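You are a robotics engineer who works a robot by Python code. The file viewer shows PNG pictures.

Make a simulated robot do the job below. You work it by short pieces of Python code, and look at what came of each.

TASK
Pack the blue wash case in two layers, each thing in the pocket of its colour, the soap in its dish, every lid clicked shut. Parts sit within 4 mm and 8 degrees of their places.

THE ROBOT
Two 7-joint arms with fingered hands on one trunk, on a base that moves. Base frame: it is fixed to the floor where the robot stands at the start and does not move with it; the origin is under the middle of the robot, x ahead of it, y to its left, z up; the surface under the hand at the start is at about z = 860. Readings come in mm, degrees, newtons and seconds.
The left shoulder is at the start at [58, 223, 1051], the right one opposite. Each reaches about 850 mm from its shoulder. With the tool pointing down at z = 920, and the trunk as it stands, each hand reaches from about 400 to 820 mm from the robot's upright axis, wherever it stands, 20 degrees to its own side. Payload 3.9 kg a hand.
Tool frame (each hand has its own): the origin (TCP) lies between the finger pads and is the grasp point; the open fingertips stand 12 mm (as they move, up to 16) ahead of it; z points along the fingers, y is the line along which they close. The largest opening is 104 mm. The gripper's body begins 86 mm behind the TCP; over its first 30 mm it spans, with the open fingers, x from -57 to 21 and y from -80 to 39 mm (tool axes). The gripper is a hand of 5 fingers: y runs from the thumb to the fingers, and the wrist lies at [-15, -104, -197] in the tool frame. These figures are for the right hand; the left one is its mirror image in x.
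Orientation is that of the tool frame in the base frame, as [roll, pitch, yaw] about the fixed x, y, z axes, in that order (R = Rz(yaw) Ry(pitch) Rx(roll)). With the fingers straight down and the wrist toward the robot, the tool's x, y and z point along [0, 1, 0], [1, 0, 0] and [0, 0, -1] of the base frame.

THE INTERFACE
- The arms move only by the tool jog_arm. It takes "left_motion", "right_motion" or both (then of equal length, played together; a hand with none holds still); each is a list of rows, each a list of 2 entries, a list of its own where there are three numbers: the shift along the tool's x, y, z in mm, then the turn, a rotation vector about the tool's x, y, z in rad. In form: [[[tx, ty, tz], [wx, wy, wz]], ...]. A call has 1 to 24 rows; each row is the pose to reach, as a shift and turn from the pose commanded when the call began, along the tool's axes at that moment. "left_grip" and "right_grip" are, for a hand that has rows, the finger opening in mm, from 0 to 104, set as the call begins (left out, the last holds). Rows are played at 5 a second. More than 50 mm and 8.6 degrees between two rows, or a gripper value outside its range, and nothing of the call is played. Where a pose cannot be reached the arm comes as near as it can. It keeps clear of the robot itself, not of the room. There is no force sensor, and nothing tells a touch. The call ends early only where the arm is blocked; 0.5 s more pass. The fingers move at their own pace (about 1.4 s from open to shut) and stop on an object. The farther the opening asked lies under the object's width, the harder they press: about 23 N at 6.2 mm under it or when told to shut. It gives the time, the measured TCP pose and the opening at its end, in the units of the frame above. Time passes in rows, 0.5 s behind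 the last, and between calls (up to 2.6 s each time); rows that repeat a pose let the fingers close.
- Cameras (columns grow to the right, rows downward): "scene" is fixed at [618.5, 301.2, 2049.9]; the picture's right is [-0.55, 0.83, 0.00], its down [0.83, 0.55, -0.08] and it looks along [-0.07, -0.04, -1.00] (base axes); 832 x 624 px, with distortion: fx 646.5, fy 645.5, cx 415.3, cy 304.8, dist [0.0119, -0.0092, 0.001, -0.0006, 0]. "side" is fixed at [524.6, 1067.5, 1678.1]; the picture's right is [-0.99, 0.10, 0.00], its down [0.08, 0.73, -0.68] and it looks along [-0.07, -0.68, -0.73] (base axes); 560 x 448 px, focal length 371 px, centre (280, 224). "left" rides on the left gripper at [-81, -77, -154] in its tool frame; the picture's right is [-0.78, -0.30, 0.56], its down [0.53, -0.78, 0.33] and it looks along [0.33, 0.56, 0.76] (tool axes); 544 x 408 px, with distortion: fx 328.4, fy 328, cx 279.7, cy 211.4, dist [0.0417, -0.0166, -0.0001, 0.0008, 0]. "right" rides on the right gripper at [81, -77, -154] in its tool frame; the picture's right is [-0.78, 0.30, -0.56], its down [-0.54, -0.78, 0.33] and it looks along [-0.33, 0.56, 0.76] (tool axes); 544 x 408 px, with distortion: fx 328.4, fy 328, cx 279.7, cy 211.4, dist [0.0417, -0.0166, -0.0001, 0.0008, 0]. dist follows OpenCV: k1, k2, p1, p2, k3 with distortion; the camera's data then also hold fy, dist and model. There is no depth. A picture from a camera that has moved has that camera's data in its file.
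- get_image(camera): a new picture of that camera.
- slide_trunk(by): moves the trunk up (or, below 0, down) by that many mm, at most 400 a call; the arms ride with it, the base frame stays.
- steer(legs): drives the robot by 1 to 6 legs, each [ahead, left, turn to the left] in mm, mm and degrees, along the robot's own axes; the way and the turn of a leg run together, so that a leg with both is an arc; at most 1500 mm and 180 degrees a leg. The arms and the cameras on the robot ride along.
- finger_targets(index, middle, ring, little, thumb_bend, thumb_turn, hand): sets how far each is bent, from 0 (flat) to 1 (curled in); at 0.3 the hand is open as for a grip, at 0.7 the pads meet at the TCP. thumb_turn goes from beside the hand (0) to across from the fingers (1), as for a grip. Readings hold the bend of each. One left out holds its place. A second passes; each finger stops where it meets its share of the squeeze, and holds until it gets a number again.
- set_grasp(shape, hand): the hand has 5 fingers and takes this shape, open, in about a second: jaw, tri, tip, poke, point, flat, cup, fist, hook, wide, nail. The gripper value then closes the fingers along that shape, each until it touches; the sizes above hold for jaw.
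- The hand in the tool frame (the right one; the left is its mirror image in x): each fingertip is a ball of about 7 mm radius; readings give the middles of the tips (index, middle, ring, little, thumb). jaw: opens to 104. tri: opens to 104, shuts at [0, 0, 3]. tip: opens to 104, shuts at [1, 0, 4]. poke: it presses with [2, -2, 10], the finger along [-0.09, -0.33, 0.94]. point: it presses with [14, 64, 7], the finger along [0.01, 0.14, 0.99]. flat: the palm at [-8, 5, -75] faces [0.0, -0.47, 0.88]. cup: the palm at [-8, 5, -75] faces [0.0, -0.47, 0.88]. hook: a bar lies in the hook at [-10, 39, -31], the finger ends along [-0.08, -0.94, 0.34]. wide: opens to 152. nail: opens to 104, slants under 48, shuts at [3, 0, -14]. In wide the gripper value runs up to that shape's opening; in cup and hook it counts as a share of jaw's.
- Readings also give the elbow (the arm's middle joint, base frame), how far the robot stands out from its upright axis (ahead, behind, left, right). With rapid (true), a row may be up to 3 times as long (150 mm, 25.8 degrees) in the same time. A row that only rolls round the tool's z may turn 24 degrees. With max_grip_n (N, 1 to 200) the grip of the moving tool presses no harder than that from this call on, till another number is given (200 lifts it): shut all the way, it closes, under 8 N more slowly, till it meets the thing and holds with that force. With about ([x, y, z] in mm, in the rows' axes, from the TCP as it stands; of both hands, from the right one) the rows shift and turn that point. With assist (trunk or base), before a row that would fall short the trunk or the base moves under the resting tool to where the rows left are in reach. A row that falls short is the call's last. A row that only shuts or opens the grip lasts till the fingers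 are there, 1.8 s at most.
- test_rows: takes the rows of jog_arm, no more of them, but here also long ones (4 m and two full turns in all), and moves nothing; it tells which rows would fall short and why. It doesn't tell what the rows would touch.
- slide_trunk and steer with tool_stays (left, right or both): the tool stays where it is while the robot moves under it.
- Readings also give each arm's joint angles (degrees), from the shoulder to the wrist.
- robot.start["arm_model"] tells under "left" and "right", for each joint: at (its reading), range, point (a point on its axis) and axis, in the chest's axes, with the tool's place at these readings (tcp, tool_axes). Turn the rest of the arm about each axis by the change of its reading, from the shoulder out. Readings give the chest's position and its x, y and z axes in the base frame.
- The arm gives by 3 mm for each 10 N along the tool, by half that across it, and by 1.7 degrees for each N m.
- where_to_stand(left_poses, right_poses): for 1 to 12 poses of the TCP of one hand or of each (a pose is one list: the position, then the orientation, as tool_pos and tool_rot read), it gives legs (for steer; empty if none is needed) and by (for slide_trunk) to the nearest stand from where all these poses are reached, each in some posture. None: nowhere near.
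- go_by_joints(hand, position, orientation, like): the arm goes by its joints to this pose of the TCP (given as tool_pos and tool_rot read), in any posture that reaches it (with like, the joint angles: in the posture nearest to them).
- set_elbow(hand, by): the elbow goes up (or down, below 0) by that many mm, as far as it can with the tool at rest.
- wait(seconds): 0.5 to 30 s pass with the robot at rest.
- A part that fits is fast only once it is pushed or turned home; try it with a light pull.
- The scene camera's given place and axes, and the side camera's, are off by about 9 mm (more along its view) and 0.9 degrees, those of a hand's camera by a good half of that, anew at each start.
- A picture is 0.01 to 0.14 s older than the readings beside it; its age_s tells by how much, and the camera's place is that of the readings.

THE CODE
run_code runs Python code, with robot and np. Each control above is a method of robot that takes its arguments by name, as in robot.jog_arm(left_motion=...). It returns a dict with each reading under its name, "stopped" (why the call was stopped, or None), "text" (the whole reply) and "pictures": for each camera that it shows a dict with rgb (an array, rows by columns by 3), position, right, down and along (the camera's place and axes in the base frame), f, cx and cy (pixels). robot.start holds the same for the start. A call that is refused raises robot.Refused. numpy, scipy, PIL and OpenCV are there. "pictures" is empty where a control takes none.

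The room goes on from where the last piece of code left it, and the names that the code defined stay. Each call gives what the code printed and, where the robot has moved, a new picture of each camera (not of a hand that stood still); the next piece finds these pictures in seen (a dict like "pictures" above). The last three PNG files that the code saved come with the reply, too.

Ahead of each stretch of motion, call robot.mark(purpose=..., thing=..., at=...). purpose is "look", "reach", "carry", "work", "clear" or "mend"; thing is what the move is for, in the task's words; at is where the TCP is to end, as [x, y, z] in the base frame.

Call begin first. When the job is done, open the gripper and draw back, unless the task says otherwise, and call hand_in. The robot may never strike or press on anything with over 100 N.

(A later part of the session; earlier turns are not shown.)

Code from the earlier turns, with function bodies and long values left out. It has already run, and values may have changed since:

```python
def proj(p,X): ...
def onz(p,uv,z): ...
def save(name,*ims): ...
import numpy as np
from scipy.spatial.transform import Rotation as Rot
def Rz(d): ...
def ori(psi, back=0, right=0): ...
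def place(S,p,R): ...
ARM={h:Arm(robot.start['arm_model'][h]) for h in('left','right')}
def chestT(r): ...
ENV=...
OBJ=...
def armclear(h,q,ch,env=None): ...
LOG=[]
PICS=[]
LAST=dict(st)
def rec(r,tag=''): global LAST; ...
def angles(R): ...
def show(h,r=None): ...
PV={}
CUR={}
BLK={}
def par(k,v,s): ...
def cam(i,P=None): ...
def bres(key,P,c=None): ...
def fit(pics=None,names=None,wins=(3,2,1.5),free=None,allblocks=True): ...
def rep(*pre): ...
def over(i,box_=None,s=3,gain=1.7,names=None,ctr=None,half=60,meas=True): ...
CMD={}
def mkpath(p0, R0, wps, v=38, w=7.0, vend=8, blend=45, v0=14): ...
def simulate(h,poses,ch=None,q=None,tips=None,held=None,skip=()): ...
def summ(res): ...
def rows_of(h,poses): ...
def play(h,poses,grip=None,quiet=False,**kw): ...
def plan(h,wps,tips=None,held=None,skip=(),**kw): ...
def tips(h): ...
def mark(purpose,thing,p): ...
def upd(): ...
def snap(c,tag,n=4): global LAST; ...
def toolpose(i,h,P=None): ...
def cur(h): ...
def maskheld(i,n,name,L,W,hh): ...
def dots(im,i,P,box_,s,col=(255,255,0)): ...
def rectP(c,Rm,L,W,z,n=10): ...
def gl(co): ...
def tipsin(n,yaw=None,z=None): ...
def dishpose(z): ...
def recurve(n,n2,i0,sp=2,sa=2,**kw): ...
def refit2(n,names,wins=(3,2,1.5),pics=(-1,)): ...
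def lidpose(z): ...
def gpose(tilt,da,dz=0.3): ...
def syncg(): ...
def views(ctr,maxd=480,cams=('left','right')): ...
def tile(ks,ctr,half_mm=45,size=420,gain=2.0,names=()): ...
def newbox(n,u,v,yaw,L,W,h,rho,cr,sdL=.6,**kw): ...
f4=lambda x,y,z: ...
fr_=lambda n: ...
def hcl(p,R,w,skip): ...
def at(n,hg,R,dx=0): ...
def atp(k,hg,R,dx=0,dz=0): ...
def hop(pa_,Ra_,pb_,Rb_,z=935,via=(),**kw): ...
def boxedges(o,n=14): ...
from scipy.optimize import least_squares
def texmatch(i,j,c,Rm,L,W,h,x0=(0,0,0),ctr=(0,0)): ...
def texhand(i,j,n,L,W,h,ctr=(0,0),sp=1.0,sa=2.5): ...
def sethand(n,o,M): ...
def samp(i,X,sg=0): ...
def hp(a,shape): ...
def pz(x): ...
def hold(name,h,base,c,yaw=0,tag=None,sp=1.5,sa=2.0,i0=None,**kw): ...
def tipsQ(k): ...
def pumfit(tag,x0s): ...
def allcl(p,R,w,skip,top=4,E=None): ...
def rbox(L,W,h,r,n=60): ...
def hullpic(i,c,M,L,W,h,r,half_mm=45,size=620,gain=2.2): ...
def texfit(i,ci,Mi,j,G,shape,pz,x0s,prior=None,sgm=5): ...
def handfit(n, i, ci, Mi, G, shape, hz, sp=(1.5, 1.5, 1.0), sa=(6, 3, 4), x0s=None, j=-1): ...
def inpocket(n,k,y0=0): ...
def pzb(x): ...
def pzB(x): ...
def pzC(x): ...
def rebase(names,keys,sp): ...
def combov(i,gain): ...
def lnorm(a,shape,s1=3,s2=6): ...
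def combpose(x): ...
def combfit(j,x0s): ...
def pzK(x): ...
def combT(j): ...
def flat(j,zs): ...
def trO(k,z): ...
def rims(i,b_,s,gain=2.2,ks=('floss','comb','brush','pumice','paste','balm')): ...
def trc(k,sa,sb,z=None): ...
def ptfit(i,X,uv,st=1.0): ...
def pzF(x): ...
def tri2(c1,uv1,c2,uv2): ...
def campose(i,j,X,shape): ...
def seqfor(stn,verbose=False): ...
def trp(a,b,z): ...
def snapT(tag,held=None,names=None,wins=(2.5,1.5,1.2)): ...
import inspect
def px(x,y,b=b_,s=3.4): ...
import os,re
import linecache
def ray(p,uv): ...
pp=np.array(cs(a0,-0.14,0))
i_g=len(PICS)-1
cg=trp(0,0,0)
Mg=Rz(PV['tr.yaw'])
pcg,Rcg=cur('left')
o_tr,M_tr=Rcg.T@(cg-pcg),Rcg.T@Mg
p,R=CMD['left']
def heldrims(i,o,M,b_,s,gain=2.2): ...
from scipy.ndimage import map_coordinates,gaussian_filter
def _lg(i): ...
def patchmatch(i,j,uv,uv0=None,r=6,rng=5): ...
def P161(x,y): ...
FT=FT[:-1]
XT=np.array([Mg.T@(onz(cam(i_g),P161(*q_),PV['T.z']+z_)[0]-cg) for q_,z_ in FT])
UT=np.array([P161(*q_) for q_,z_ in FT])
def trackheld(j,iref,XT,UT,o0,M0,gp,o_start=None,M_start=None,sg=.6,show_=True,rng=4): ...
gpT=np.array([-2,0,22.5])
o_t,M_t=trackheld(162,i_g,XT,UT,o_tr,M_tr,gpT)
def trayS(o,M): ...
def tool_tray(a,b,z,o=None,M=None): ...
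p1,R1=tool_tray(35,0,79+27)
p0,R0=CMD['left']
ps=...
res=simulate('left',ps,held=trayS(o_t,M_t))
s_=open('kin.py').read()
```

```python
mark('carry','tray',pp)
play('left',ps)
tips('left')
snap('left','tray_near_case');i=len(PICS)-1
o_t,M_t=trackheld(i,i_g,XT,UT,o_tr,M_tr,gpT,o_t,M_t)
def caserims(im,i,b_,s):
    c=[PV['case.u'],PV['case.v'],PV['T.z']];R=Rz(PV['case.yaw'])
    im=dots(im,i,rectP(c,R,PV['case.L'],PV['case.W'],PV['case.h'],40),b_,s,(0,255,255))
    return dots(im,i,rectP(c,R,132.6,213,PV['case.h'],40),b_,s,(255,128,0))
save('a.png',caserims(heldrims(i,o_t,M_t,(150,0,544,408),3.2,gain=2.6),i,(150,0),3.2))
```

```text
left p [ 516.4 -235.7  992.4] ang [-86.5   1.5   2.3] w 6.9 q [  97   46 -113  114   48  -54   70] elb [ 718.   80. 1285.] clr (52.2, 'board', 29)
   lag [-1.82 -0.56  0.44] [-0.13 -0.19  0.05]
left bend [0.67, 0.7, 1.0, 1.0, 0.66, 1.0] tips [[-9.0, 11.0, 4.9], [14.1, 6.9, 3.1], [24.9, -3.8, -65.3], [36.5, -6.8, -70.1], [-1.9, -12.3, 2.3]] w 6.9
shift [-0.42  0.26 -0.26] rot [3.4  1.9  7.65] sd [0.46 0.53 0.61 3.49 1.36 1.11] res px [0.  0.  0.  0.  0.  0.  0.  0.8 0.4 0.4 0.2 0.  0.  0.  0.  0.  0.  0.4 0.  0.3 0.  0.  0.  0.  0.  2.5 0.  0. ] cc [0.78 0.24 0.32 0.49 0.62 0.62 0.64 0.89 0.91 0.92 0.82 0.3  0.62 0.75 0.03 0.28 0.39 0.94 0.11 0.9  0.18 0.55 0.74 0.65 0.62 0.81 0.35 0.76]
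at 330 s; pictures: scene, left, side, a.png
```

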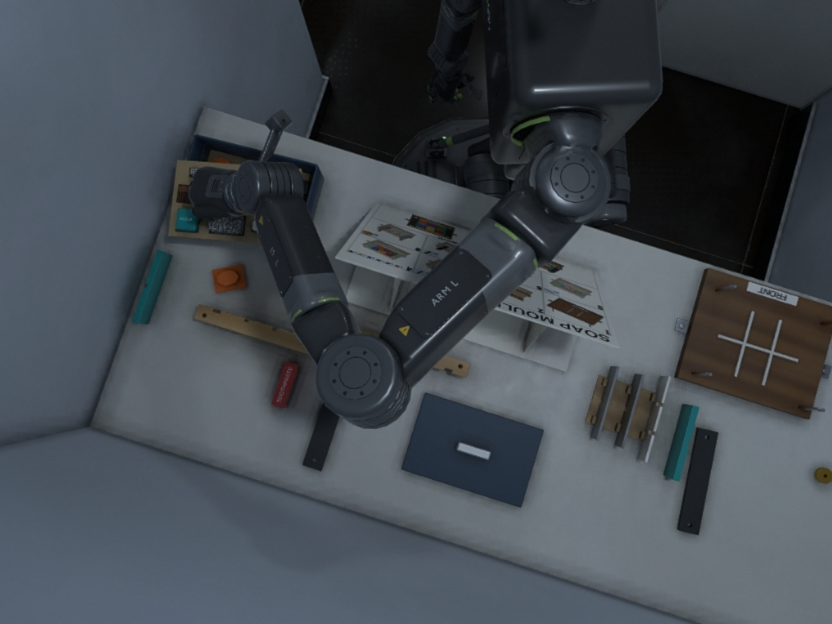

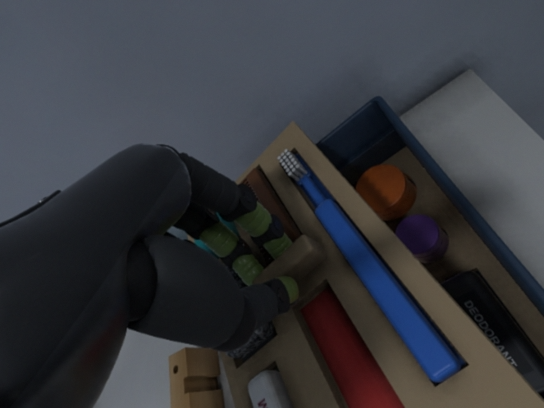

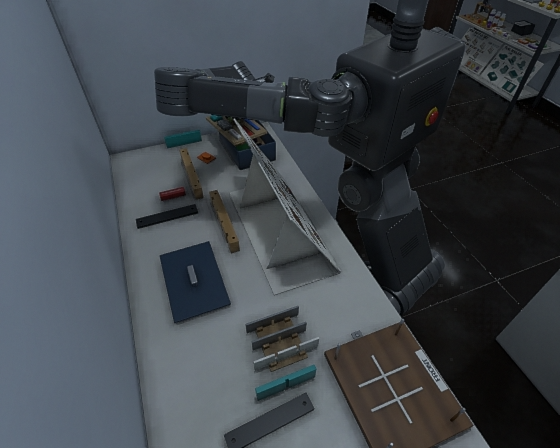

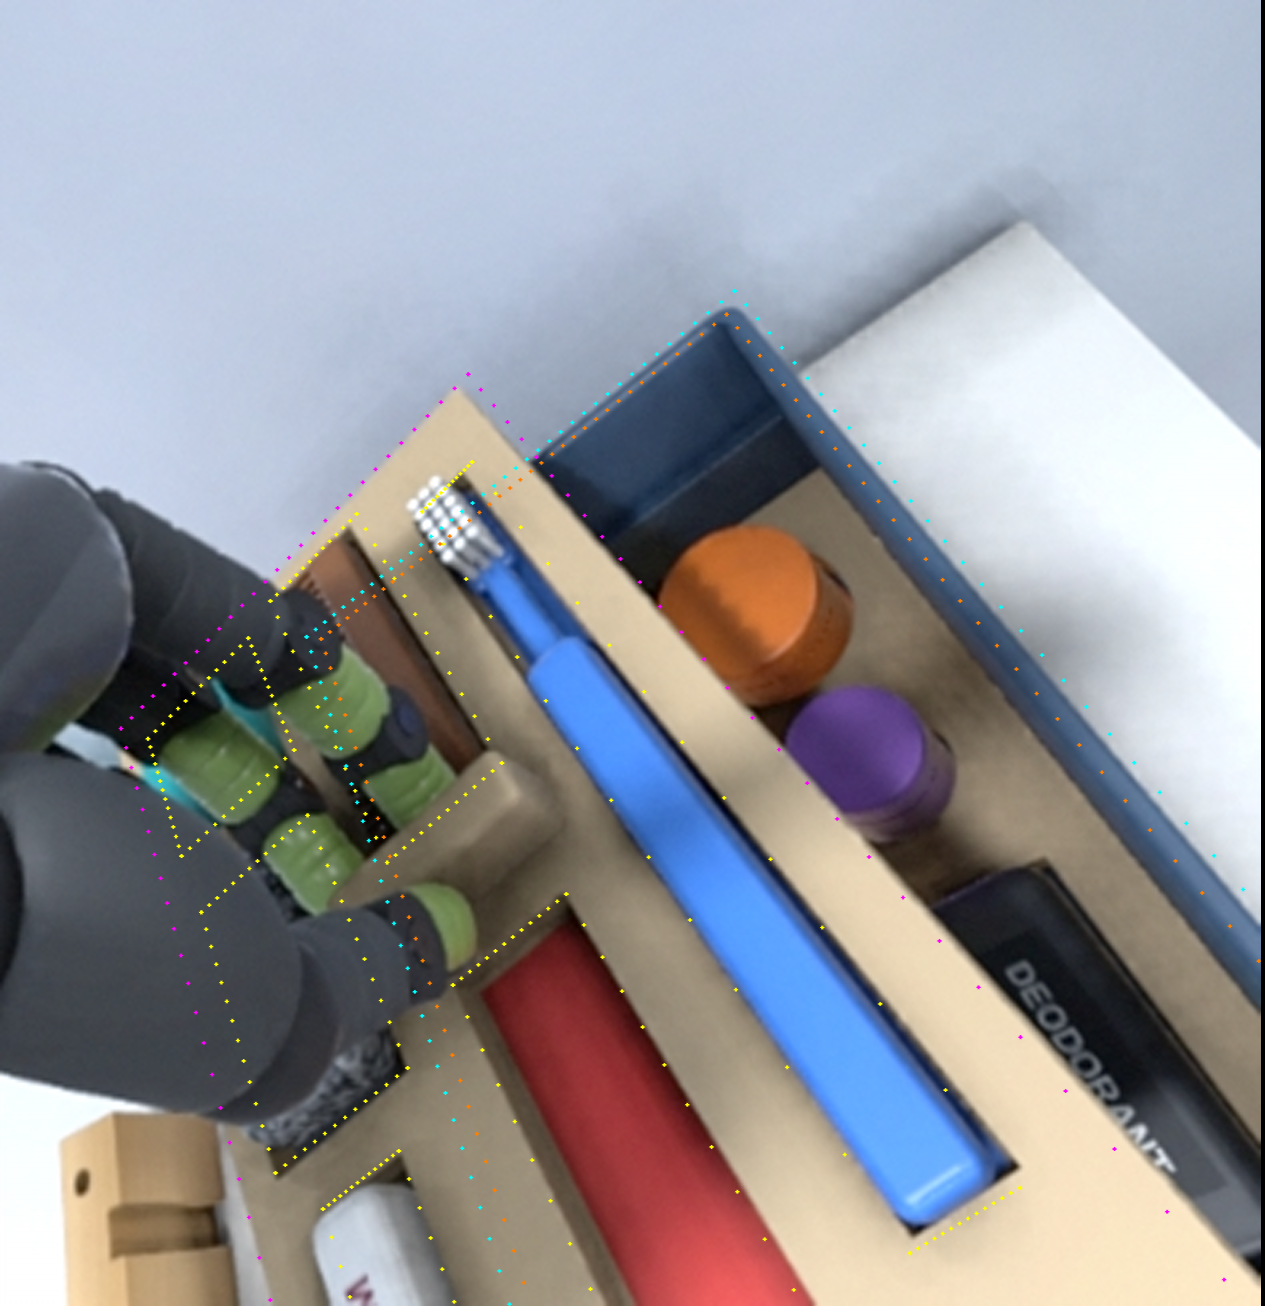

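```python
def P163(x,y):return px(x,y,b=(150,0),s=3.2)
def qc(k,sa,sb):return np.array([PV[f'Q{k}.a']+sa*PV[f'Q{k}.L']/2,PV[f'Q{k}.b']+sb*PV[f'Q{k}.W']/2,PV['tr.h']])
MP=[(np.array([-PV['tr.L']/2,-PV['tr.W']/2,PV['tr.h']]),(461,388)),(qc('brush',-1,-1),(466,476)),(qc('brush',-1,1),(1019,1166)),(qc('brush',1,1),(915,1236)),(qc('comb',-1,-1),(348,528)),(qc('paste',-1,-1),(567,894)),(qc('balm',-1,-1),(402,1149)),(qc('pumice',-1,1),(406,1066)),(qc('pumice',1,1),(277,1178))]
def pnpheld(j,X,U,o0,M0,gp,sg=1.0):
    pc,Rc=toolpose(j,'left');c_=cam(j);g0=M0@gp+o0
    def pz(x):
        M=M0@Rot.from_rotvec(np.radians(x[3:])).as_matrix();return g0+M0@x[:3]-M@gp,M
    def f(x):
        o,M=pz(x);return np.r_[(proj(c_,(X@M.T+o)@Rc.T+pc)-U).ravel()/.6,x[:3]/sg]
    r=least_squares(f,np.zeros(6),loss='soft_l1');print('pnp',r.x.round(2),(.6*np.linalg.norm(r.fun[:-3].reshape(-1,2),axis=1)).round(1));return pz(r.x)
o_t,M_t=pnpheld(163,np.array([m[0] for m in MP]),np.array([P163(*m[1]) for m in MP]),o_tr,M_tr,gpT)
def trackheld(j,iref,XT,o0,M0,gp,os_,Ms,sg=.8,show_=True,rng=3,r=6,step=.6,it=2):
    pc,Rc=toolpose(j,'left');c_=cam(j);A=_lg(iref);B=_lg(j);pr,Rr=toolpose(iref,'left');cr=cam(iref)
    yy,xx=np.mgrid[-r:r+1,-r:r+1];xx=xx.ravel();yy=yy.ravel();w=np.exp(-(xx**2+yy**2)/(2*(r*.6)**2))**.5;Gd=np.c_[xx,yy,0*xx]*step
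    Bs=np.c_[np.ones(len(xx)),xx,yy]*w[:,None];Pj=np.eye(len(xx))-Bs@np.linalg.pinv(Bs)
    def P(I,q):
        a=np.concatenate([Pj@(w*map_coordinates(c,[q[:,1],q[:,0]],order=1,mode='nearest')) for c in I]);return a/(np.linalg.norm(a)+1e-9)
    As=[P(A,proj(cr,((X+Gd)@M0.T+o0)@Rr.T+pr)) for X in XT];g0=M0@gp+o0
    def pz(x):
        M=M0@Rot.from_rotvec(np.radians(x[3:])).as_matrix();return g0+M0@x[:3]-M@gp,M
    for k in range(it):
        ms=[]
        for X,a in zip(XT,As):
            q=proj(c_,((X+Gd)@Ms.T+os_)@Rc.T+pc);rg=rng if k==0 else 1
            best=max(((a@P(B,q+[dx,dy]),dx,dy) for dx in range(-rg,rg+1) for dy in range(-rg,rg+1)))
            r_=least_squares(lambda d:P(B,q+d)-a,np.array(best[1:],float),jac=lambda d:np.c_[P(B,q+d+[.5,0])-P(B,q+d-[.5,0]),P(B,q+d+[0,.5])-P(B,q+d-[0,.5])],bounds=(-rg-1.5,rg+1.5))
            H=r_.jac.T@r_.jac;ms.append((q[len(q)//2]+r_.x,H/(np.linalg.eigvalsh(H)[-1]+1e-12),1-r_.cost))
        Wt=[np.linalg.cholesky(m[1]+1e-4*np.eye(2)).T*(1 if m[2]>.9 else .4 if m[2]>.8 else 0) for m in ms];U=np.array([m[0] for m in ms])
        def f(x):
            o,M=pz(x);d=proj(c_,(XT@M.T+o)@Rc.T+pc)-U;return np.r_[np.concatenate([W_@e for W_,e in zip(Wt,d)])/.25,x[:3]/sg]
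        x0=np.r_[M0.T@(Ms@gp+os_-g0),Rot.from_matrix(M0.T@Ms).as_rotvec(degrees=True)]
        r2=least_squares(f,x0,loss='soft_l1');os_,Ms=pz(r2.x)
    sd=np.sqrt(np.diag(np.linalg.inv(r2.jac.T@r2.jac)))
    if show_:print('shift',r2.x[:3].round(2),'rot',r2.x[3:].round(2),'sd',sd.round(2),'n',sum(m[2]>.8 for m in ms),'res px',(.25*np.linalg.norm(r2.fun[:-3].reshape(-1,2),axis=1)).round(1))
    return os_,Ms
o_t,M_t=trackheld(163,i_g,XT,o_tr,M_tr,gpT,o_t,M_t)
snap('left','again');print(len(PICS)-1);o2,M2=trackheld(len(PICS)-1,i_g,XT,o_tr,M_tr,gpT,o_t,M_t)
T=np.array(LAST['left_fingertips']);print('tips in tray',[(M_t.T@(T[j]-o_t)).round(1).tolist() for j in(0,1,4)])
bb=(215,200,345,330)
save('a.png',heldrims(163,o_t,M_t,(150,0,544,408),3.2,gain=2.6))
save('b.png',over(162,bb,7,gain=2.8,names=[]),over(163,bb,7,gain=3.2,names=[]))
```

```text
pnp [ 0.29 -0.23 -2.17  3.47  0.23  9.12] [0.4 0.6 0.3 0.6 1.1 0.3 0.9 1.4 0.5]
shift [ 0.24  0.18 -0.55] rot [4.05 1.34 9.38] sd [0.09 0.13 0.26 0.18 0.28 0.07] n 23 res px [0.1 0.2 0.1 0.  0.1 0.  0.2 0.5 0.3 0.6 0.2 0.3 0.5 0.  0.5 2.  0.  0.4 0.7 0.1 0.3 0.4 0.  0.6 0.4 0.4 0.  0.1]
164
shift [ 0.24  0.21 -0.57] rot [4.   1.32 9.37] sd [0.1  0.15 0.25 0.17 0.28 0.07] n 23 res px [0.1 0.2 0.1 0.1 0.1 0.  0.2 0.5 0.2 0.6 0.2 0.3 0.5 0.  0.7 1.8 0.  0.5 0.6 0.2 0.3 0.4 0.  0.6 0.4 0.6 0.  0.2]
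tips in tray [[-12.1, -11.2, 21.9], [11.3, -10.7, 24.1], [-1.4, 10.8, 23.1]]
at 330 s; pictures: a.png, b.png
```

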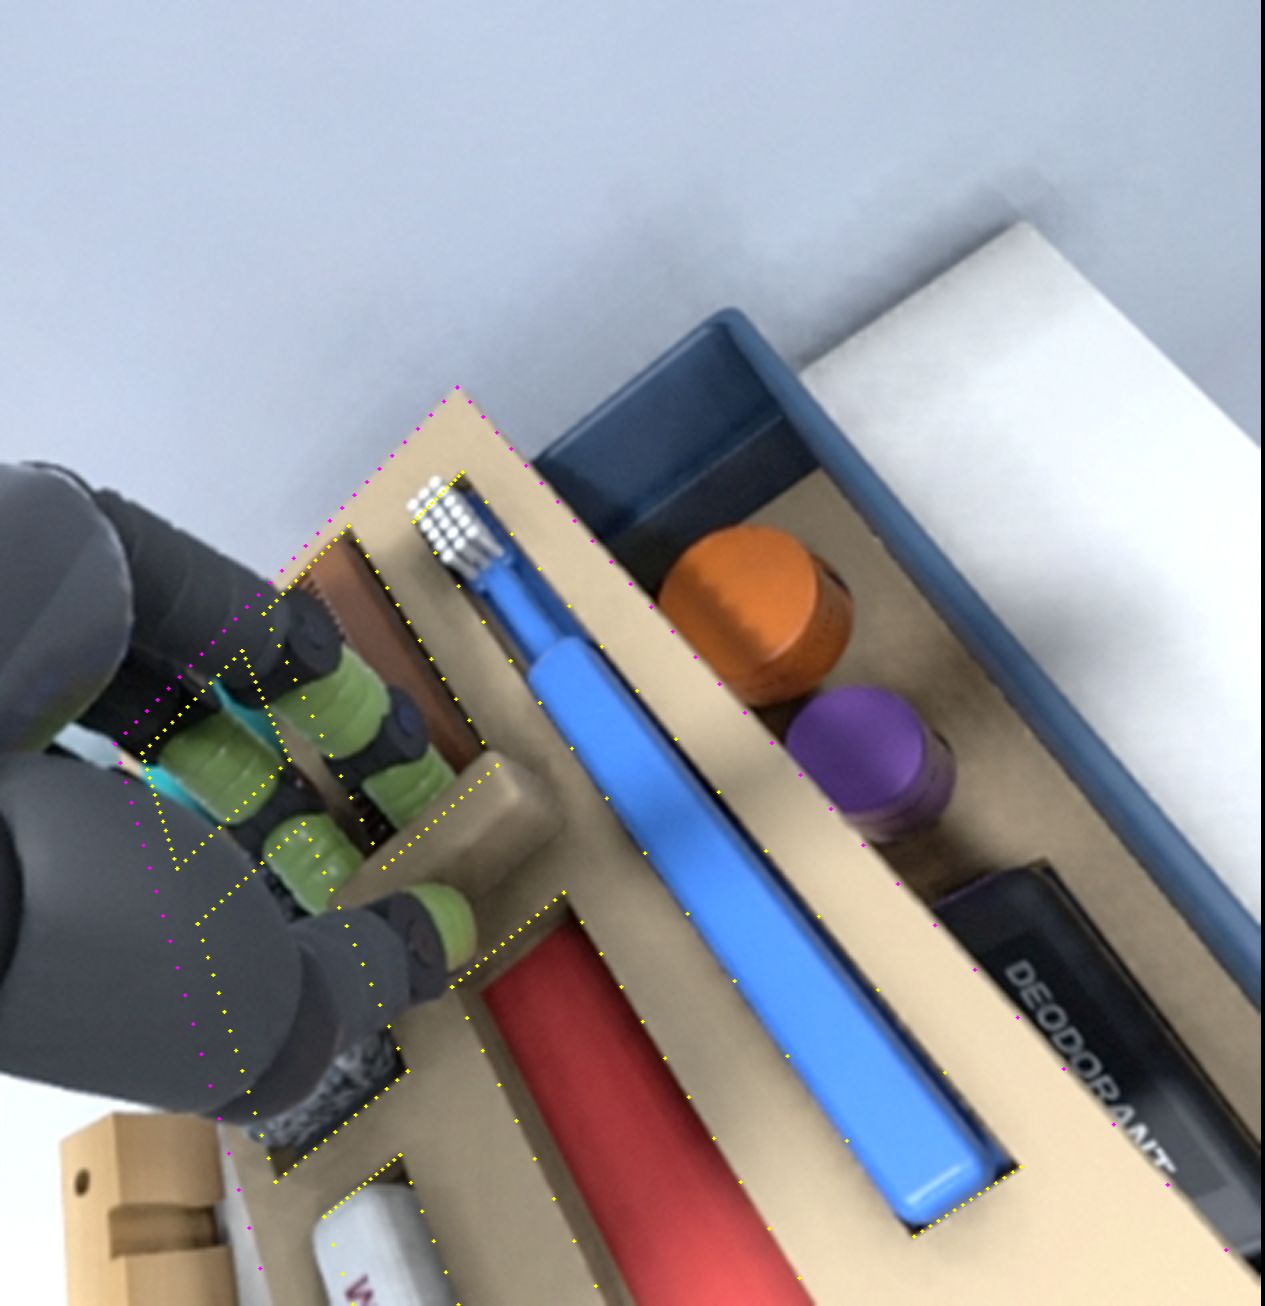

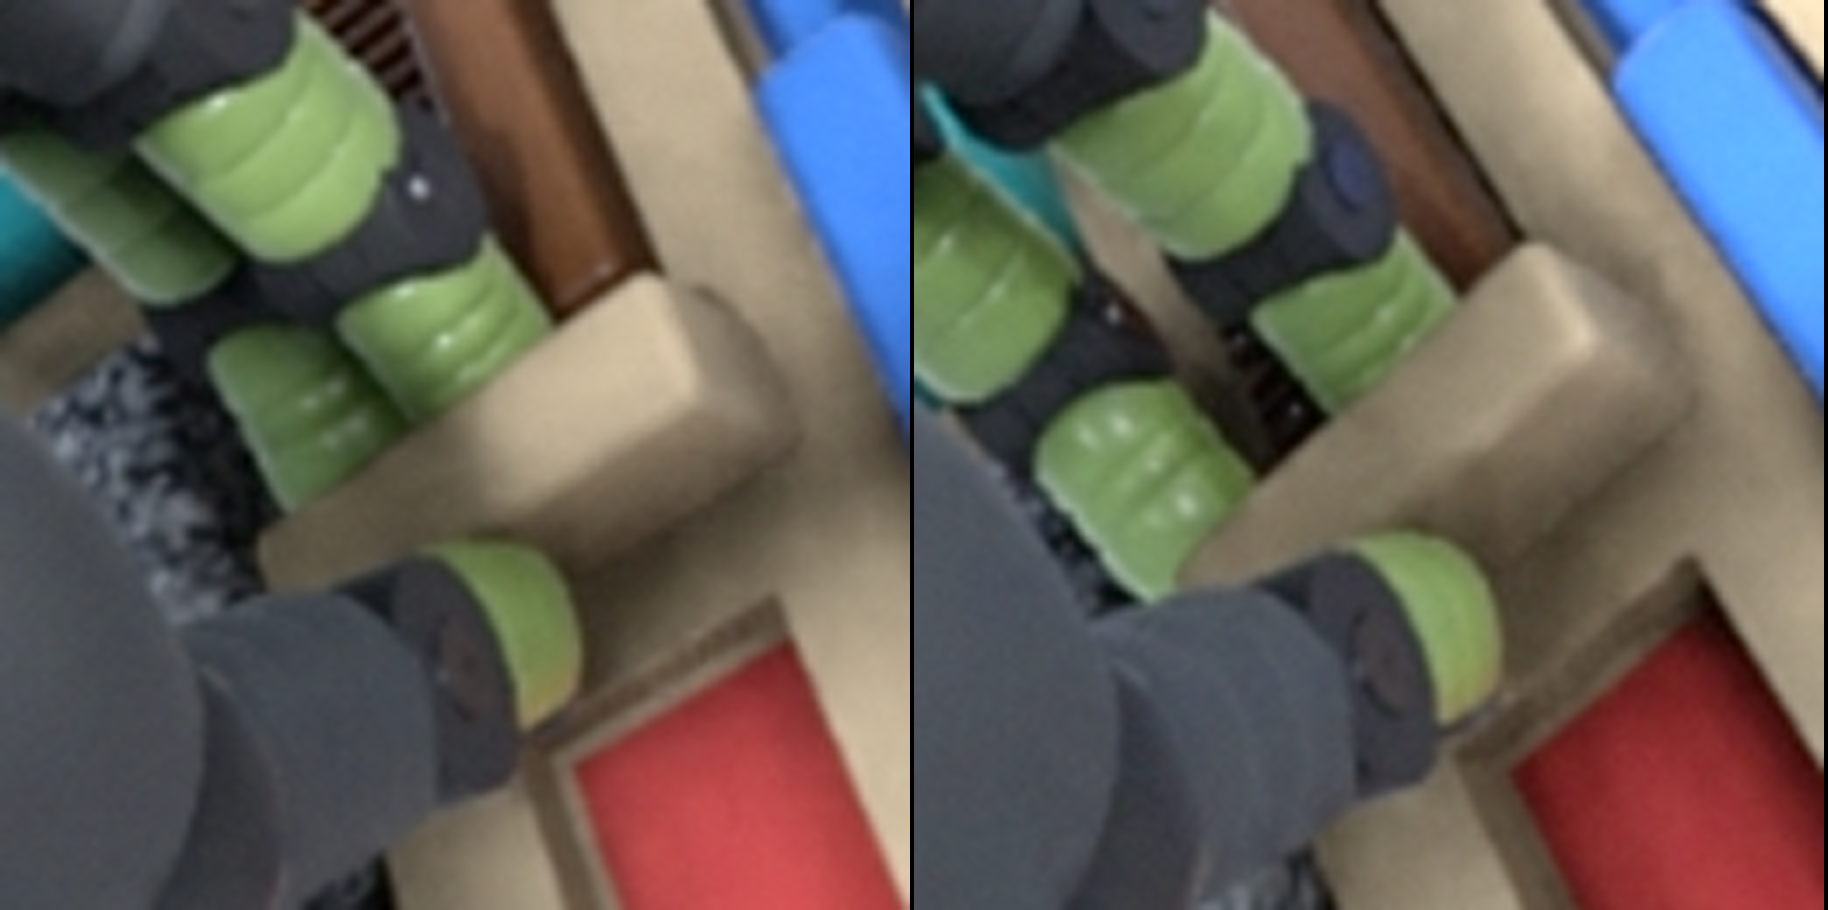

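```python
print([ {k:v for k,v in PICS[j].items() if k in('clock','t','tag','age_s')} for j in (162,163,164)],PICS[163].keys())
r_=robot.get_image(camera='left');print({k:v for k,v in r_.items() if k not in('pictures',)}.keys(),r_['text'][:600])
print([ (k,CUR[k].get('t')) for k in CUR if k in('oS','puS','yS','gS','case','kS','piS')],CUR['oS'])
s_=open('vis.py').read();print(s_[s_.find('def measure'):][:3500])
```

```text
[{'age_s': 0.033, 'tag': 'tray_lifted'}, {'age_s': 0.015, 'tag': 'tray_near_case'}, {'age_s': 0.015, 'tag': 'again'}] dict_keys(['position', 'right', 'down', 'along', 'f', 'cx', 'cy', 'fy', 'dist', 'model', 'age_s', 'rgb', 'cam', 'tag', 'read', 'env'])
dict_keys(['stopped', 'text', 'taken']) taken
[('case', None), ('yS', (41, 1000000000.0)), ('puS', (25, 1000000000.0)), ('oS', (75, 1000000000.0)), ('gS', (111, 1000000000.0))] {'fr': ('6d', 'oS.u', 'oS.v', 'oS.z', 0, 'oS.rx', 'oS.ry'), 'u': 0, 'v': 0, 'r': 'olid.r', 'z0': 0, 'z1': 'oC.h', 'rho': 1.0, 'mode': 'topfar', 't': (75, 1000000000.0), 'own': ('oC',)}
    for _ in range(it)
at 330 s; pictures: none, as the robot has not moved
```

```python
CUR['trH']=dict(fr=('tool','left',M_t)+tuple(par(f'trH.{k}',x,1.0) for k,x in zip('xyz',o_t))+(par('trH.rz',0,1),par('trH.rx',0,1),par('trH.ry',0,1)),u=0,v=0,L='tr.L',W='tr.W',z0=0,z1='tr.h',mode='topfar',own=('tray',),cr=2,lw=.3,t=(162,1e9),cams=('left',),pad=1.5)
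for k in ['tray','Qpaste','Qpaste_r','Qbrush','Qbrush_r','Ncomb','Nfloss','Npumice','th']:CUR[k]['t']=(CUR[k].get('t',(0,0))[0],161)
CUR['caseI']=dict(fr=CUR['case']['fr'],u=0,v=0,L=132.6,W=213.0,z1=('T.z','case.h'),mode='topnear',own=CUR['case']['own'],cr=4,lw=1,t=(163,1e9),cams=('left',))
def fitcase(i,names=('case','oS','puS'),wins=(3.5,2,1.2),held=('trH','tray',130,210,10)):
    if held:maskheld(i,*held)
    fit(pics=[i],names=list(names),wins=wins,free=lambda k:k.startswith('pic'),allblocks=False);rep(f'pic{i}')
    print({b[1]:(len(BLK[b]['s']),round(float(np.sqrt(np.mean(bres(b,PV)**2))),2),round(float(np.mean(bres(b,PV))),2)) for b in BLK if b[0]==i})
fitcase(164)
def incase(o,M,i=None):
    pc,Rc=cur('left') if i is None else toolpose(i,'left');Rw=Rz(PV['case.yaw']);c=Rw.T@(pc+Rc@o-[PV['case.u'],PV['case.v'],PV['T.z']]);Mw=Rw.T@Rc@M
    print('in case',c.round(2),Rot.from_matrix(Mw).as_rotvec(degrees=True).round(2));return c,Mw
incase(o2,M2)
bb=(280,60,544,408);im=over(164,bb,4,gain=2.6,names=['case','oS','puS']);save('a.png',caserims(im,164,bb,4))
o_t,M_t=o2,M2
for z_ in (83,43):
    p1,R1=tool_tray(0,0,z_);print(p1,angles(R1));ps=plan('left',[(p1,R1)],held=trayS(o_t,M_t),v=10,w=2.5,v0=5,vend=3)
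```

```text
pic164.0=0.37(0.28) 1=-0.49(0.27) 2=-0.22(0.26) 3=-0.12(0.05) 4=-0.15(0.06) 5=0.04(0.06)
{'case': (35, 0.18, 0.03), 'oS': (26, 0.35, -0.03), 'puS': (20, 0.19, -0.02)}
in case [ 34.88   0.64 105.71] [ 2.34 -0.65  9.49]
[ 482.53 -237.18  969.41] [-95.96   3.86   1.75]
rows 6 ikerr 0.0 margin 30 arm (30.5, 'board', 5) hand (46.2, 'case_far', 1) held (5.8, 'case_far', 4) other 336 qend [  93   44 -114  114   42  -47   68]
[ 482.53 -237.18  929.41] [-95.96   3.86   1.75]
rows 9 ikerr 0.0 margin 30 arm (4.9, 'board', 8) hand (20.2, 'gC', 8) held (-5.1, 'case_far', 4) other 336 qend [  88   42 -114  111   35  -45   71]
at 330 s; pictures: a.png
```

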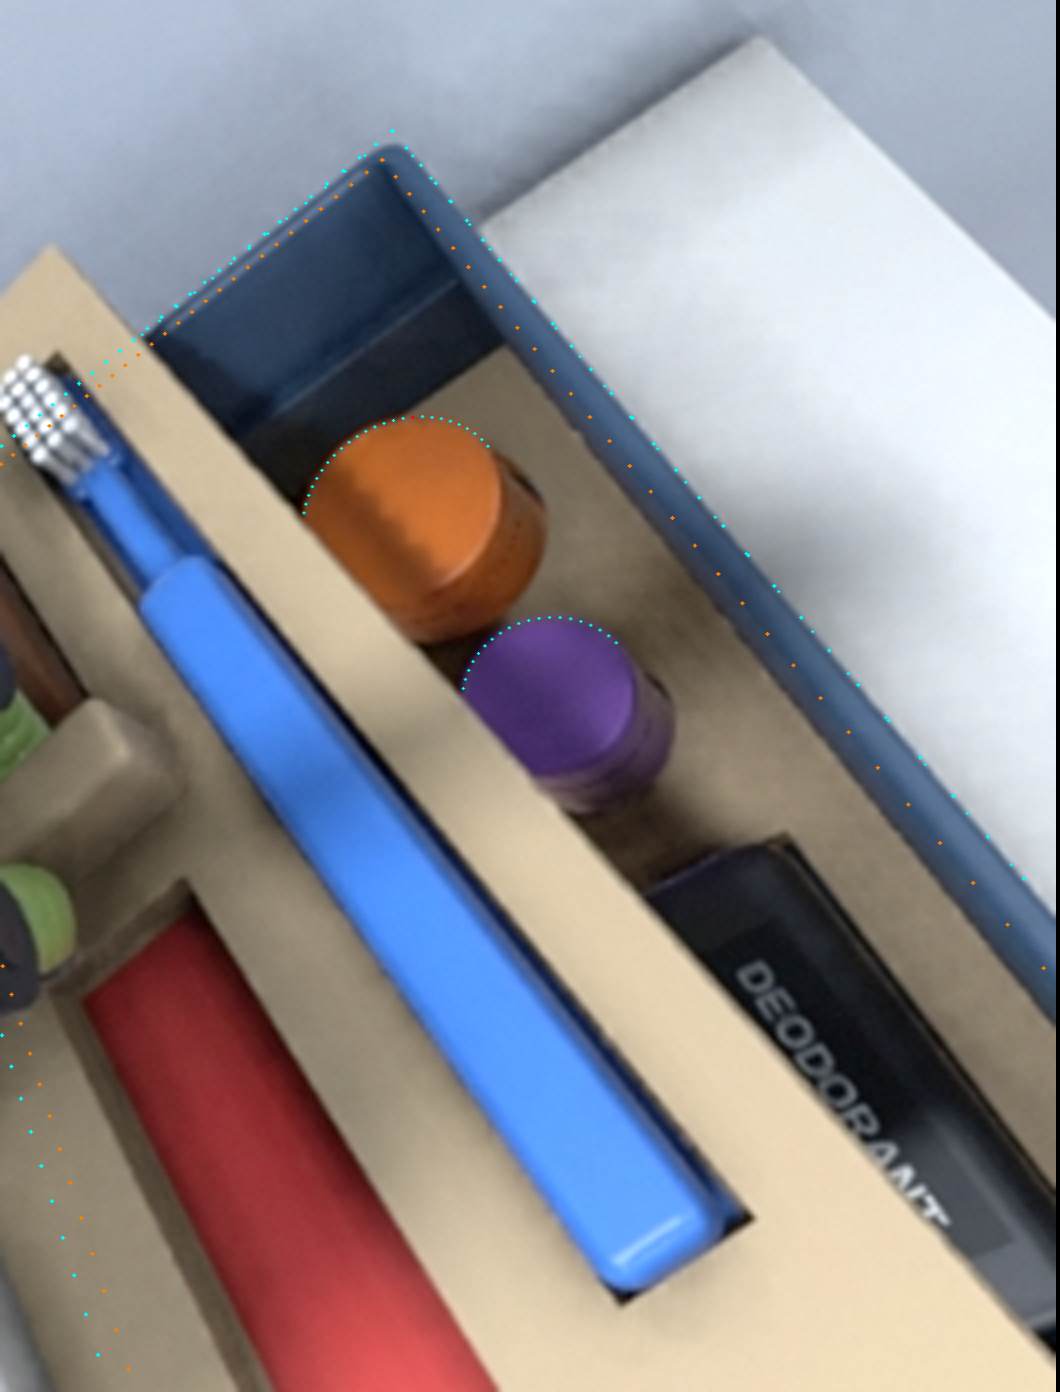

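```python
import dis
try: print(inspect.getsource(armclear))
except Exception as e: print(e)
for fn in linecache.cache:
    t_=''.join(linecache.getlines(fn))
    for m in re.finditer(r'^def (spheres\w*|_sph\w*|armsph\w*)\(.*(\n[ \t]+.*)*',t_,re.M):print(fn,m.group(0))
s_=open('kin.py').read();print(s_[s_.find('def ik'):][:1500])
ch=chestT(LAST);q0=np.array(LAST['left_joint angles'],float);A_=ARM['left']
def swivel(q,p,R,ch,dz):
    q=q.copy();e0=A_.fk(q,ch)[2][3][2]
    for _ in range(400):
        t,Rr,P,Ax=A_.fk(q,ch)
        if (P[3][2]-e0)*np.sign(dz)>=abs(dz):break
        J=np.vstack([np.cross(Ax,t-P).T/200,np.array(Ax).T]);n=np.linalg.svd(J)[2][-1]
        if (A_.fk(q+n*.1,ch)[2][3][2]-P[3][2])*dz<0:n=-n
        q,_e=A_.ik(p,R,ch,q+n*.7,it=8,wc=0)
    return q
p0,R0=CMD['left'];q00=A_.ik(p0,R0,ch,q0,it=30,wc=0)[0]
for dz in (0,20,40,60,80):
    q1=swivel(q00,p0,R0,ch,dz) if dz else q00
    for bk in (3.86,1.5):
        p1,R1=tool_tray(0,0,43);R1=ori(angles(R1)[0],bk,angles(R1)[2])
        res=simulate('left',mkpath(p0,R0,[(p1+[0,0,40],R1),(p1,R1)],v=10,w=2.5),q=q1)
        print(dz,bk,q1.round(),A_.fk(q1,ch)[2][3].round(),'->',res[-1]['q'].round(),res[-1]['arm'],min(r['m'] for r in res).round())
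```

```text
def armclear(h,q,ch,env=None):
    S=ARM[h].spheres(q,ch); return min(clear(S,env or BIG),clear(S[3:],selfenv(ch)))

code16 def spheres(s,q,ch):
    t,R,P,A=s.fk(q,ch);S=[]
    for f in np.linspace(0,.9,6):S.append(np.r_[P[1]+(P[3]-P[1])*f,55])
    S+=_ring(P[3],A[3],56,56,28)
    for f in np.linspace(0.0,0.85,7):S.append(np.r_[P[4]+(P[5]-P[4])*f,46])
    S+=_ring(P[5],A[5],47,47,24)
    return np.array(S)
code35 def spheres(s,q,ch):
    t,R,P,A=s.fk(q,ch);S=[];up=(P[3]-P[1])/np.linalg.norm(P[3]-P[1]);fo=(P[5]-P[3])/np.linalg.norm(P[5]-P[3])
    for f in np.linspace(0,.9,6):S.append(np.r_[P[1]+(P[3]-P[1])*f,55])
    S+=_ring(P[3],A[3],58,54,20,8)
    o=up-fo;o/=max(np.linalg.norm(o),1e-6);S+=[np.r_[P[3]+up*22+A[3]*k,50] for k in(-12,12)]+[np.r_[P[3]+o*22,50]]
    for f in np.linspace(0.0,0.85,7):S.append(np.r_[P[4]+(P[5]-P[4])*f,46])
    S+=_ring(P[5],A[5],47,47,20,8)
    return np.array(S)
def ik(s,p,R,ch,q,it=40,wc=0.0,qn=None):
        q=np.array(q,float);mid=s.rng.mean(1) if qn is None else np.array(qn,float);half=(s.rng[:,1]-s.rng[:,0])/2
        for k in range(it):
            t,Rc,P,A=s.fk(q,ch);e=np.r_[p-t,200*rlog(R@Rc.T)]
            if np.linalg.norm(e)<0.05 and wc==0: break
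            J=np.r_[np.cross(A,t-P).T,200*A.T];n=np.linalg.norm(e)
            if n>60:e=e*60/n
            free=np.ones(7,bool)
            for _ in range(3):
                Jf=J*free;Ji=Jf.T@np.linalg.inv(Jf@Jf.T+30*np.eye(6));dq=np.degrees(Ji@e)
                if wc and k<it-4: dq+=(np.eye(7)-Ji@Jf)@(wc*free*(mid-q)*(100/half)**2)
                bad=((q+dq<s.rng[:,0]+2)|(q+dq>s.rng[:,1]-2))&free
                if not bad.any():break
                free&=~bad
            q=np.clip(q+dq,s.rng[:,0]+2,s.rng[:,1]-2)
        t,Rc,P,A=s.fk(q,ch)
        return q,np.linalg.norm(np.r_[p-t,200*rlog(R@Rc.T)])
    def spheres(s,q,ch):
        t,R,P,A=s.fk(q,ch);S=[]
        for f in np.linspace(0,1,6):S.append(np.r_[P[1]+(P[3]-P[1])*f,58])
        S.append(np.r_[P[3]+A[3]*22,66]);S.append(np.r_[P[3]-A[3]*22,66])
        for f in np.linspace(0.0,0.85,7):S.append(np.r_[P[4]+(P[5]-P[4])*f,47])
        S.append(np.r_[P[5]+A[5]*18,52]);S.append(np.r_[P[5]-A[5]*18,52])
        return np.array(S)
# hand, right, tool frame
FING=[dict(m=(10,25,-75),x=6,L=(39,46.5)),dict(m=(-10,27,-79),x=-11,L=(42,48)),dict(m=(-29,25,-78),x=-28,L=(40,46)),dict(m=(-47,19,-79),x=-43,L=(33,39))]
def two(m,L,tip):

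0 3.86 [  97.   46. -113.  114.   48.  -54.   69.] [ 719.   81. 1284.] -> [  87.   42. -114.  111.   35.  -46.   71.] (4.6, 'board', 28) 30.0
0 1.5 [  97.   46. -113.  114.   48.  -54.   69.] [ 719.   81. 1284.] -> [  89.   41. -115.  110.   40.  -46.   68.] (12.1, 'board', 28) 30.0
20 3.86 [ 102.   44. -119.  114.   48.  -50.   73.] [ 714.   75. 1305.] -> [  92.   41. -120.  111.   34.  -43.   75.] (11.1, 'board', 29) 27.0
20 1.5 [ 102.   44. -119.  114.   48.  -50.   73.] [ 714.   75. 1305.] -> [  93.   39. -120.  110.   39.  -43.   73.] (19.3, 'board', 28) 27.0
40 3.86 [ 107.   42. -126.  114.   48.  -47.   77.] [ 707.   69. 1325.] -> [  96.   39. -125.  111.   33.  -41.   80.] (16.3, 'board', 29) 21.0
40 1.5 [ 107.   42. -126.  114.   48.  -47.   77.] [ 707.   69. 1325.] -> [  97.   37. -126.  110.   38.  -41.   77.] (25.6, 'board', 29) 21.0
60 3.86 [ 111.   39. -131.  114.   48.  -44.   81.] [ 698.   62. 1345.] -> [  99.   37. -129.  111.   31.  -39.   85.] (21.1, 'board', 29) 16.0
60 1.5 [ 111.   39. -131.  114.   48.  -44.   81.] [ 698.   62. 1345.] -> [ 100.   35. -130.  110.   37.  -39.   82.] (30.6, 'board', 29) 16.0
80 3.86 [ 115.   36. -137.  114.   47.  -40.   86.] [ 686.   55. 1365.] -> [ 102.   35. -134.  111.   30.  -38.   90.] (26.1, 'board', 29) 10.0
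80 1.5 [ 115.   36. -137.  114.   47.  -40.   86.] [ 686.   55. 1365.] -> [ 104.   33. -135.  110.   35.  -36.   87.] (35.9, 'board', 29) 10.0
at 330 s; pictures: none, as the robot has not moved
```

```python
p1,R1=tool_tray(0,0,84.5)
pc,Rc=cur('left');p0,R0=CMD['left']
Rt=R1@Rc.T@R0;pt=p0+(p1-pc)
ps=mkpath(p0,R0,[(pt+[0,0,5],Rt),(pt,Rt)],v=9,w=2.2,v0=4,vend=2.5,blend=5);summ(simulate('left',ps,held=trayS(o_t,M_t)))
mark('carry','tray',pp)
play('left',ps);tips('left')
rec(robot.set_elbow(hand='left',by=45),'elbow');show('left');tips('left')
snap('left','tray_over_rim');i=len(PICS)-1
o_t,M_t=trackheld(i,i_g,XT,o_tr,M_tr,gpT,o_t,M_t);sethand('trH',o_t,M_t)
fitcase(i,names=('case',));incase(o_t,M_t)
bb=(150,60,544,408);save('a.png',caserims(heldrims(i,o_t,M_t,bb,3.6,gain=2.6),i,bb,3.6))
```

```text
rows 7 ikerr 0.0 margin 29 arm (31.4, 'board', 6) hand (47.0, 'case_far', 0) held (6.4, 'case_far', 6) other 336 qend [  93   44 -113  115   42  -47   68]
left p [ 481.9 -235.7  970.2] ang [-96.    3.6   1.9] w 6.6 q [  94   43 -114  115   42  -48   68] elb [ 715.   68. 1270.] clr (33.1, 'board', 29)
   lag [-1.44  0.71 -0.65] [ 0.11 -0.27 -0.03]
left bend [0.67, 0.68, 1.0, 1.0, 0.66, 1.0] tips [[-10.7, 9.3, 3.5], [10.7, 8.1, 3.6], [24.9, -3.8, -65.3], [36.5, -6.8, -70.1], [0.5, -10.9, 1.4]] w 6.6
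left p [ 482.  -235.6  970.3] ang [-95.9   3.6   1.8] w 5.2 q [ 103   39 -126  115   41  -42   77] elb [ 699.   51. 1310.] clr (46.0, 'board', 29)
left bend [0.7, 0.66, 1.0, 1.0, 0.66, 1.0] tips [[-9.5, 6.1, 3.4], [4.8, 11.1, 4.1], [24.9, -3.8, -65.3], [36.5, -6.8, -70.1], [4.0, -11.8, 1.5]] w 5.2
Traceback (most recent call last):
  File "code299", line 9, in <module>
    o_t,M_t=trackheld(i,i_g,XT,o_tr,M_tr,gpT,o_t,M_t);sethand('trH',o_t,M_t)
            ~~~~~~~~~^^^^^^^^^^^^^^^^^^^^^^^^^^^^^^^^
  File "code295", line 33, in trackheld
    sd=np.sqrt(np.diag(np.linalg.inv(r2.jac.T@r2.jac)))
                       ~~~~~~~~~~~~~^^^^^^^^^^^^^^^^^
numpy.linalg.LinAlgError: Singular matrix
at 333 s; pictures: scene, left, side
```

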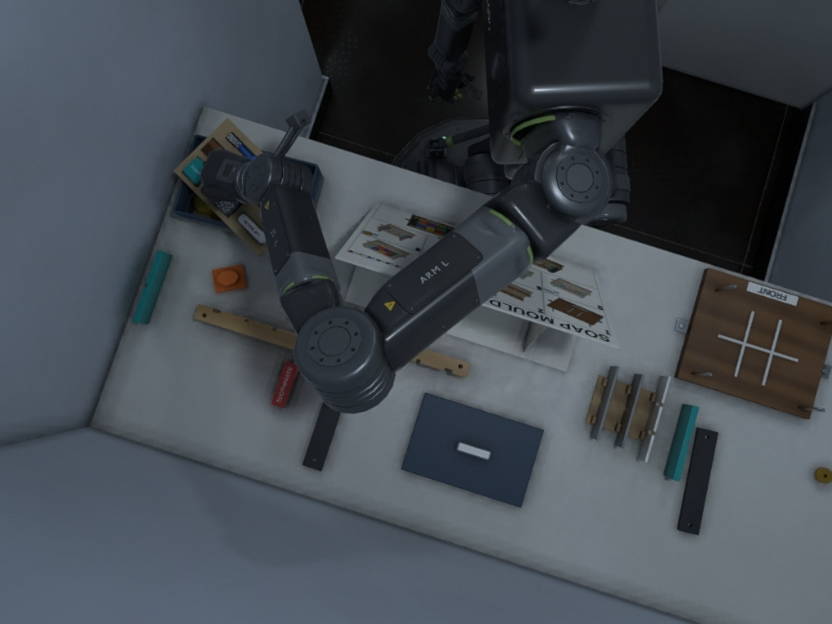

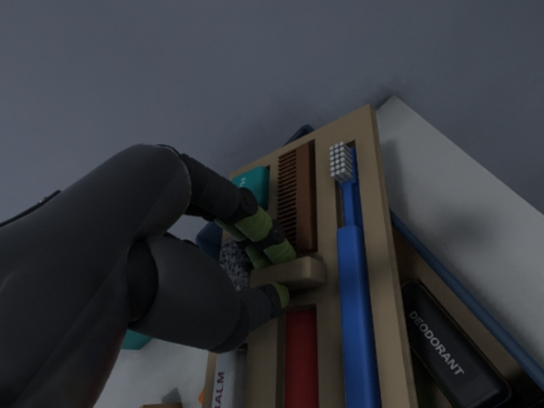

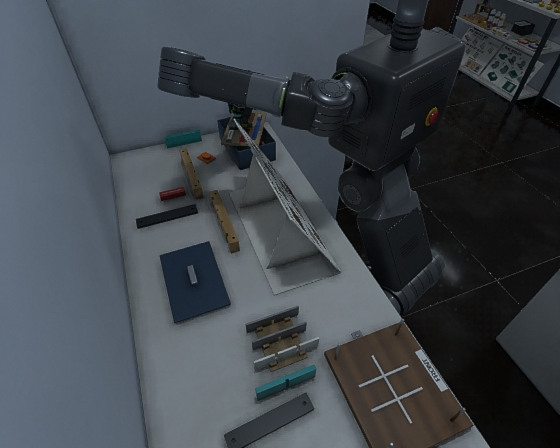

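```python
snap('left','again');print(len(PICS)-1)
print(np.abs(PICS[165]['rgb'].astype(float)-PICS[166]['rgb']).mean())
bb=(150,60,544,408)
save('a.png',over(165,bb,2.4,gain=2.6,names=[]),over(166,bb,2.4,gain=2.6,names=[]))
save('b.png',over(166,(180,80,460,408),4.4,gain=2.8,names=[]))
for t_,L_ in LOG[-8:]:print(t_,L_['clock'],L_['left_gripper_width'],L_['left_bend'],[L_['left_fingertips'][j] for j in(0,1,4)])
print(LOG[-1][1]['text'])
```

```text
166
1.917036115916955
jog 318.7 17.5 [0.64, 0.65, 1.0, 1.0, 0.62, 1.0] [[-9.9, 13.2, 4.7], [8.5, 13.8, 3.7], [-0.3, -18.1, 2.6]]
jog 322.5 24.3 [0.61, 0.61, 0.95, 0.96, 0.6, 1.0] [[-9.4, 18.9, 5.0], [9.6, 19.1, 3.3], [-0.2, -20.2, 3.2]]
jog 323.7 24.3 [0.61, 0.61, 0.95, 0.96, 0.6, 1.0] [[-9.4, 18.9, 5.0], [9.6, 19.1, 3.3], [-0.2, -20.2, 3.2]]
jog 325.2 7.1 [0.69, 0.68, 0.98, 1.0, 0.66, 1.0] [[-10.2, 8.3, 3.5], [6.6, 9.1, 3.3], [-1.1, -11.7, 2.3]]
jog 326.8 6.4 [0.69, 0.68, 1.0, 1.0, 0.66, 1.0] [[-9.3, 9.1, 3.2], [5.2, 8.6, 4.0], [-1.1, -11.7, 2.3]]
jog 329.9 6.9 [0.67, 0.7, 1.0, 1.0, 0.66, 1.0] [[-9.0, 11.0, 4.9], [14.1, 6.9, 3.1], [-1.9, -12.3, 2.3]]
jog 332.0 6.6 [0.67, 0.68, 1.0, 1.0, 0.66, 1.0] [[-10.7, 9.3, 3.5], [10.7, 8.1, 3.6], [0.5, -10.9, 1.4]]
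elbow 333.1 5.2 [0.7, 0.66, 1.0, 1.0, 0.66, 1.0] [[-9.5, 6.1, 3.4], [4.8, 11.1, 4.1], [4.0, -11.8, 1.5]]
clock: 333.1
left_tool_pos: [528.3, -93.6, 970.3]
left_tool_rot: [176.4, -1.8, 10.1]
left_gripper_width: 5.2
left_shape: tri
left_bend: [0.7, 0.66, 1.0, 1.0, 0.66, 1.0]
left_fingertips: [[-9.5, 6.1, 3.4], [4.8, 11.1, 4.1], [24.9, -3.8, -65.3], [36.5, -6.8, -70.1], [4.0, -11.8, 1.5]]
left_joint angles: [103.2, 39.2, -126.2, 114.6, 40.6, -42.0, 77.3]
left_elbow: [657.9, 242.2, 1309.7]
right_tool_pos: [-48.9, 40.5, 423.6]
right_tool_rot: [-135.0, -0.1, 70.8]
right_gripper_width: 43.6
right_shape: fingers
right_bend: [0.43, 0.43, 0.0, 0.01, 0.65, 1.0]
right_fingertips: [[5.7, 41.9, 4.0], [-10.9, 42.3, 3.5], [-32.7, 97.0, -24.3], [-54.2, 75.9, -36.3], [-0.2, -16.7, 3.4]]
right_joint angles: [9.2, 7.5, -116.3, 11.4, 82.3, -13.0, -1.0]
right_elbow: [-8.3, 30.1, 937.7]
trunk travel left (down, up): [-376.0, 15.0]
robot x, y, heading: [162.2, 214.2, -53.8]
stands out: [516.0, 314.0, 495.0, 319.0]
chest position: [146.9, 243.6, 1261.9]
chest axes: [[0.5858, -0.8105, -0.0017], [0.8105, 0.5858, -0.0005], [0.0014, -0.0011, 1.0]]
at 333 s; pictures: a.png, b.png
```

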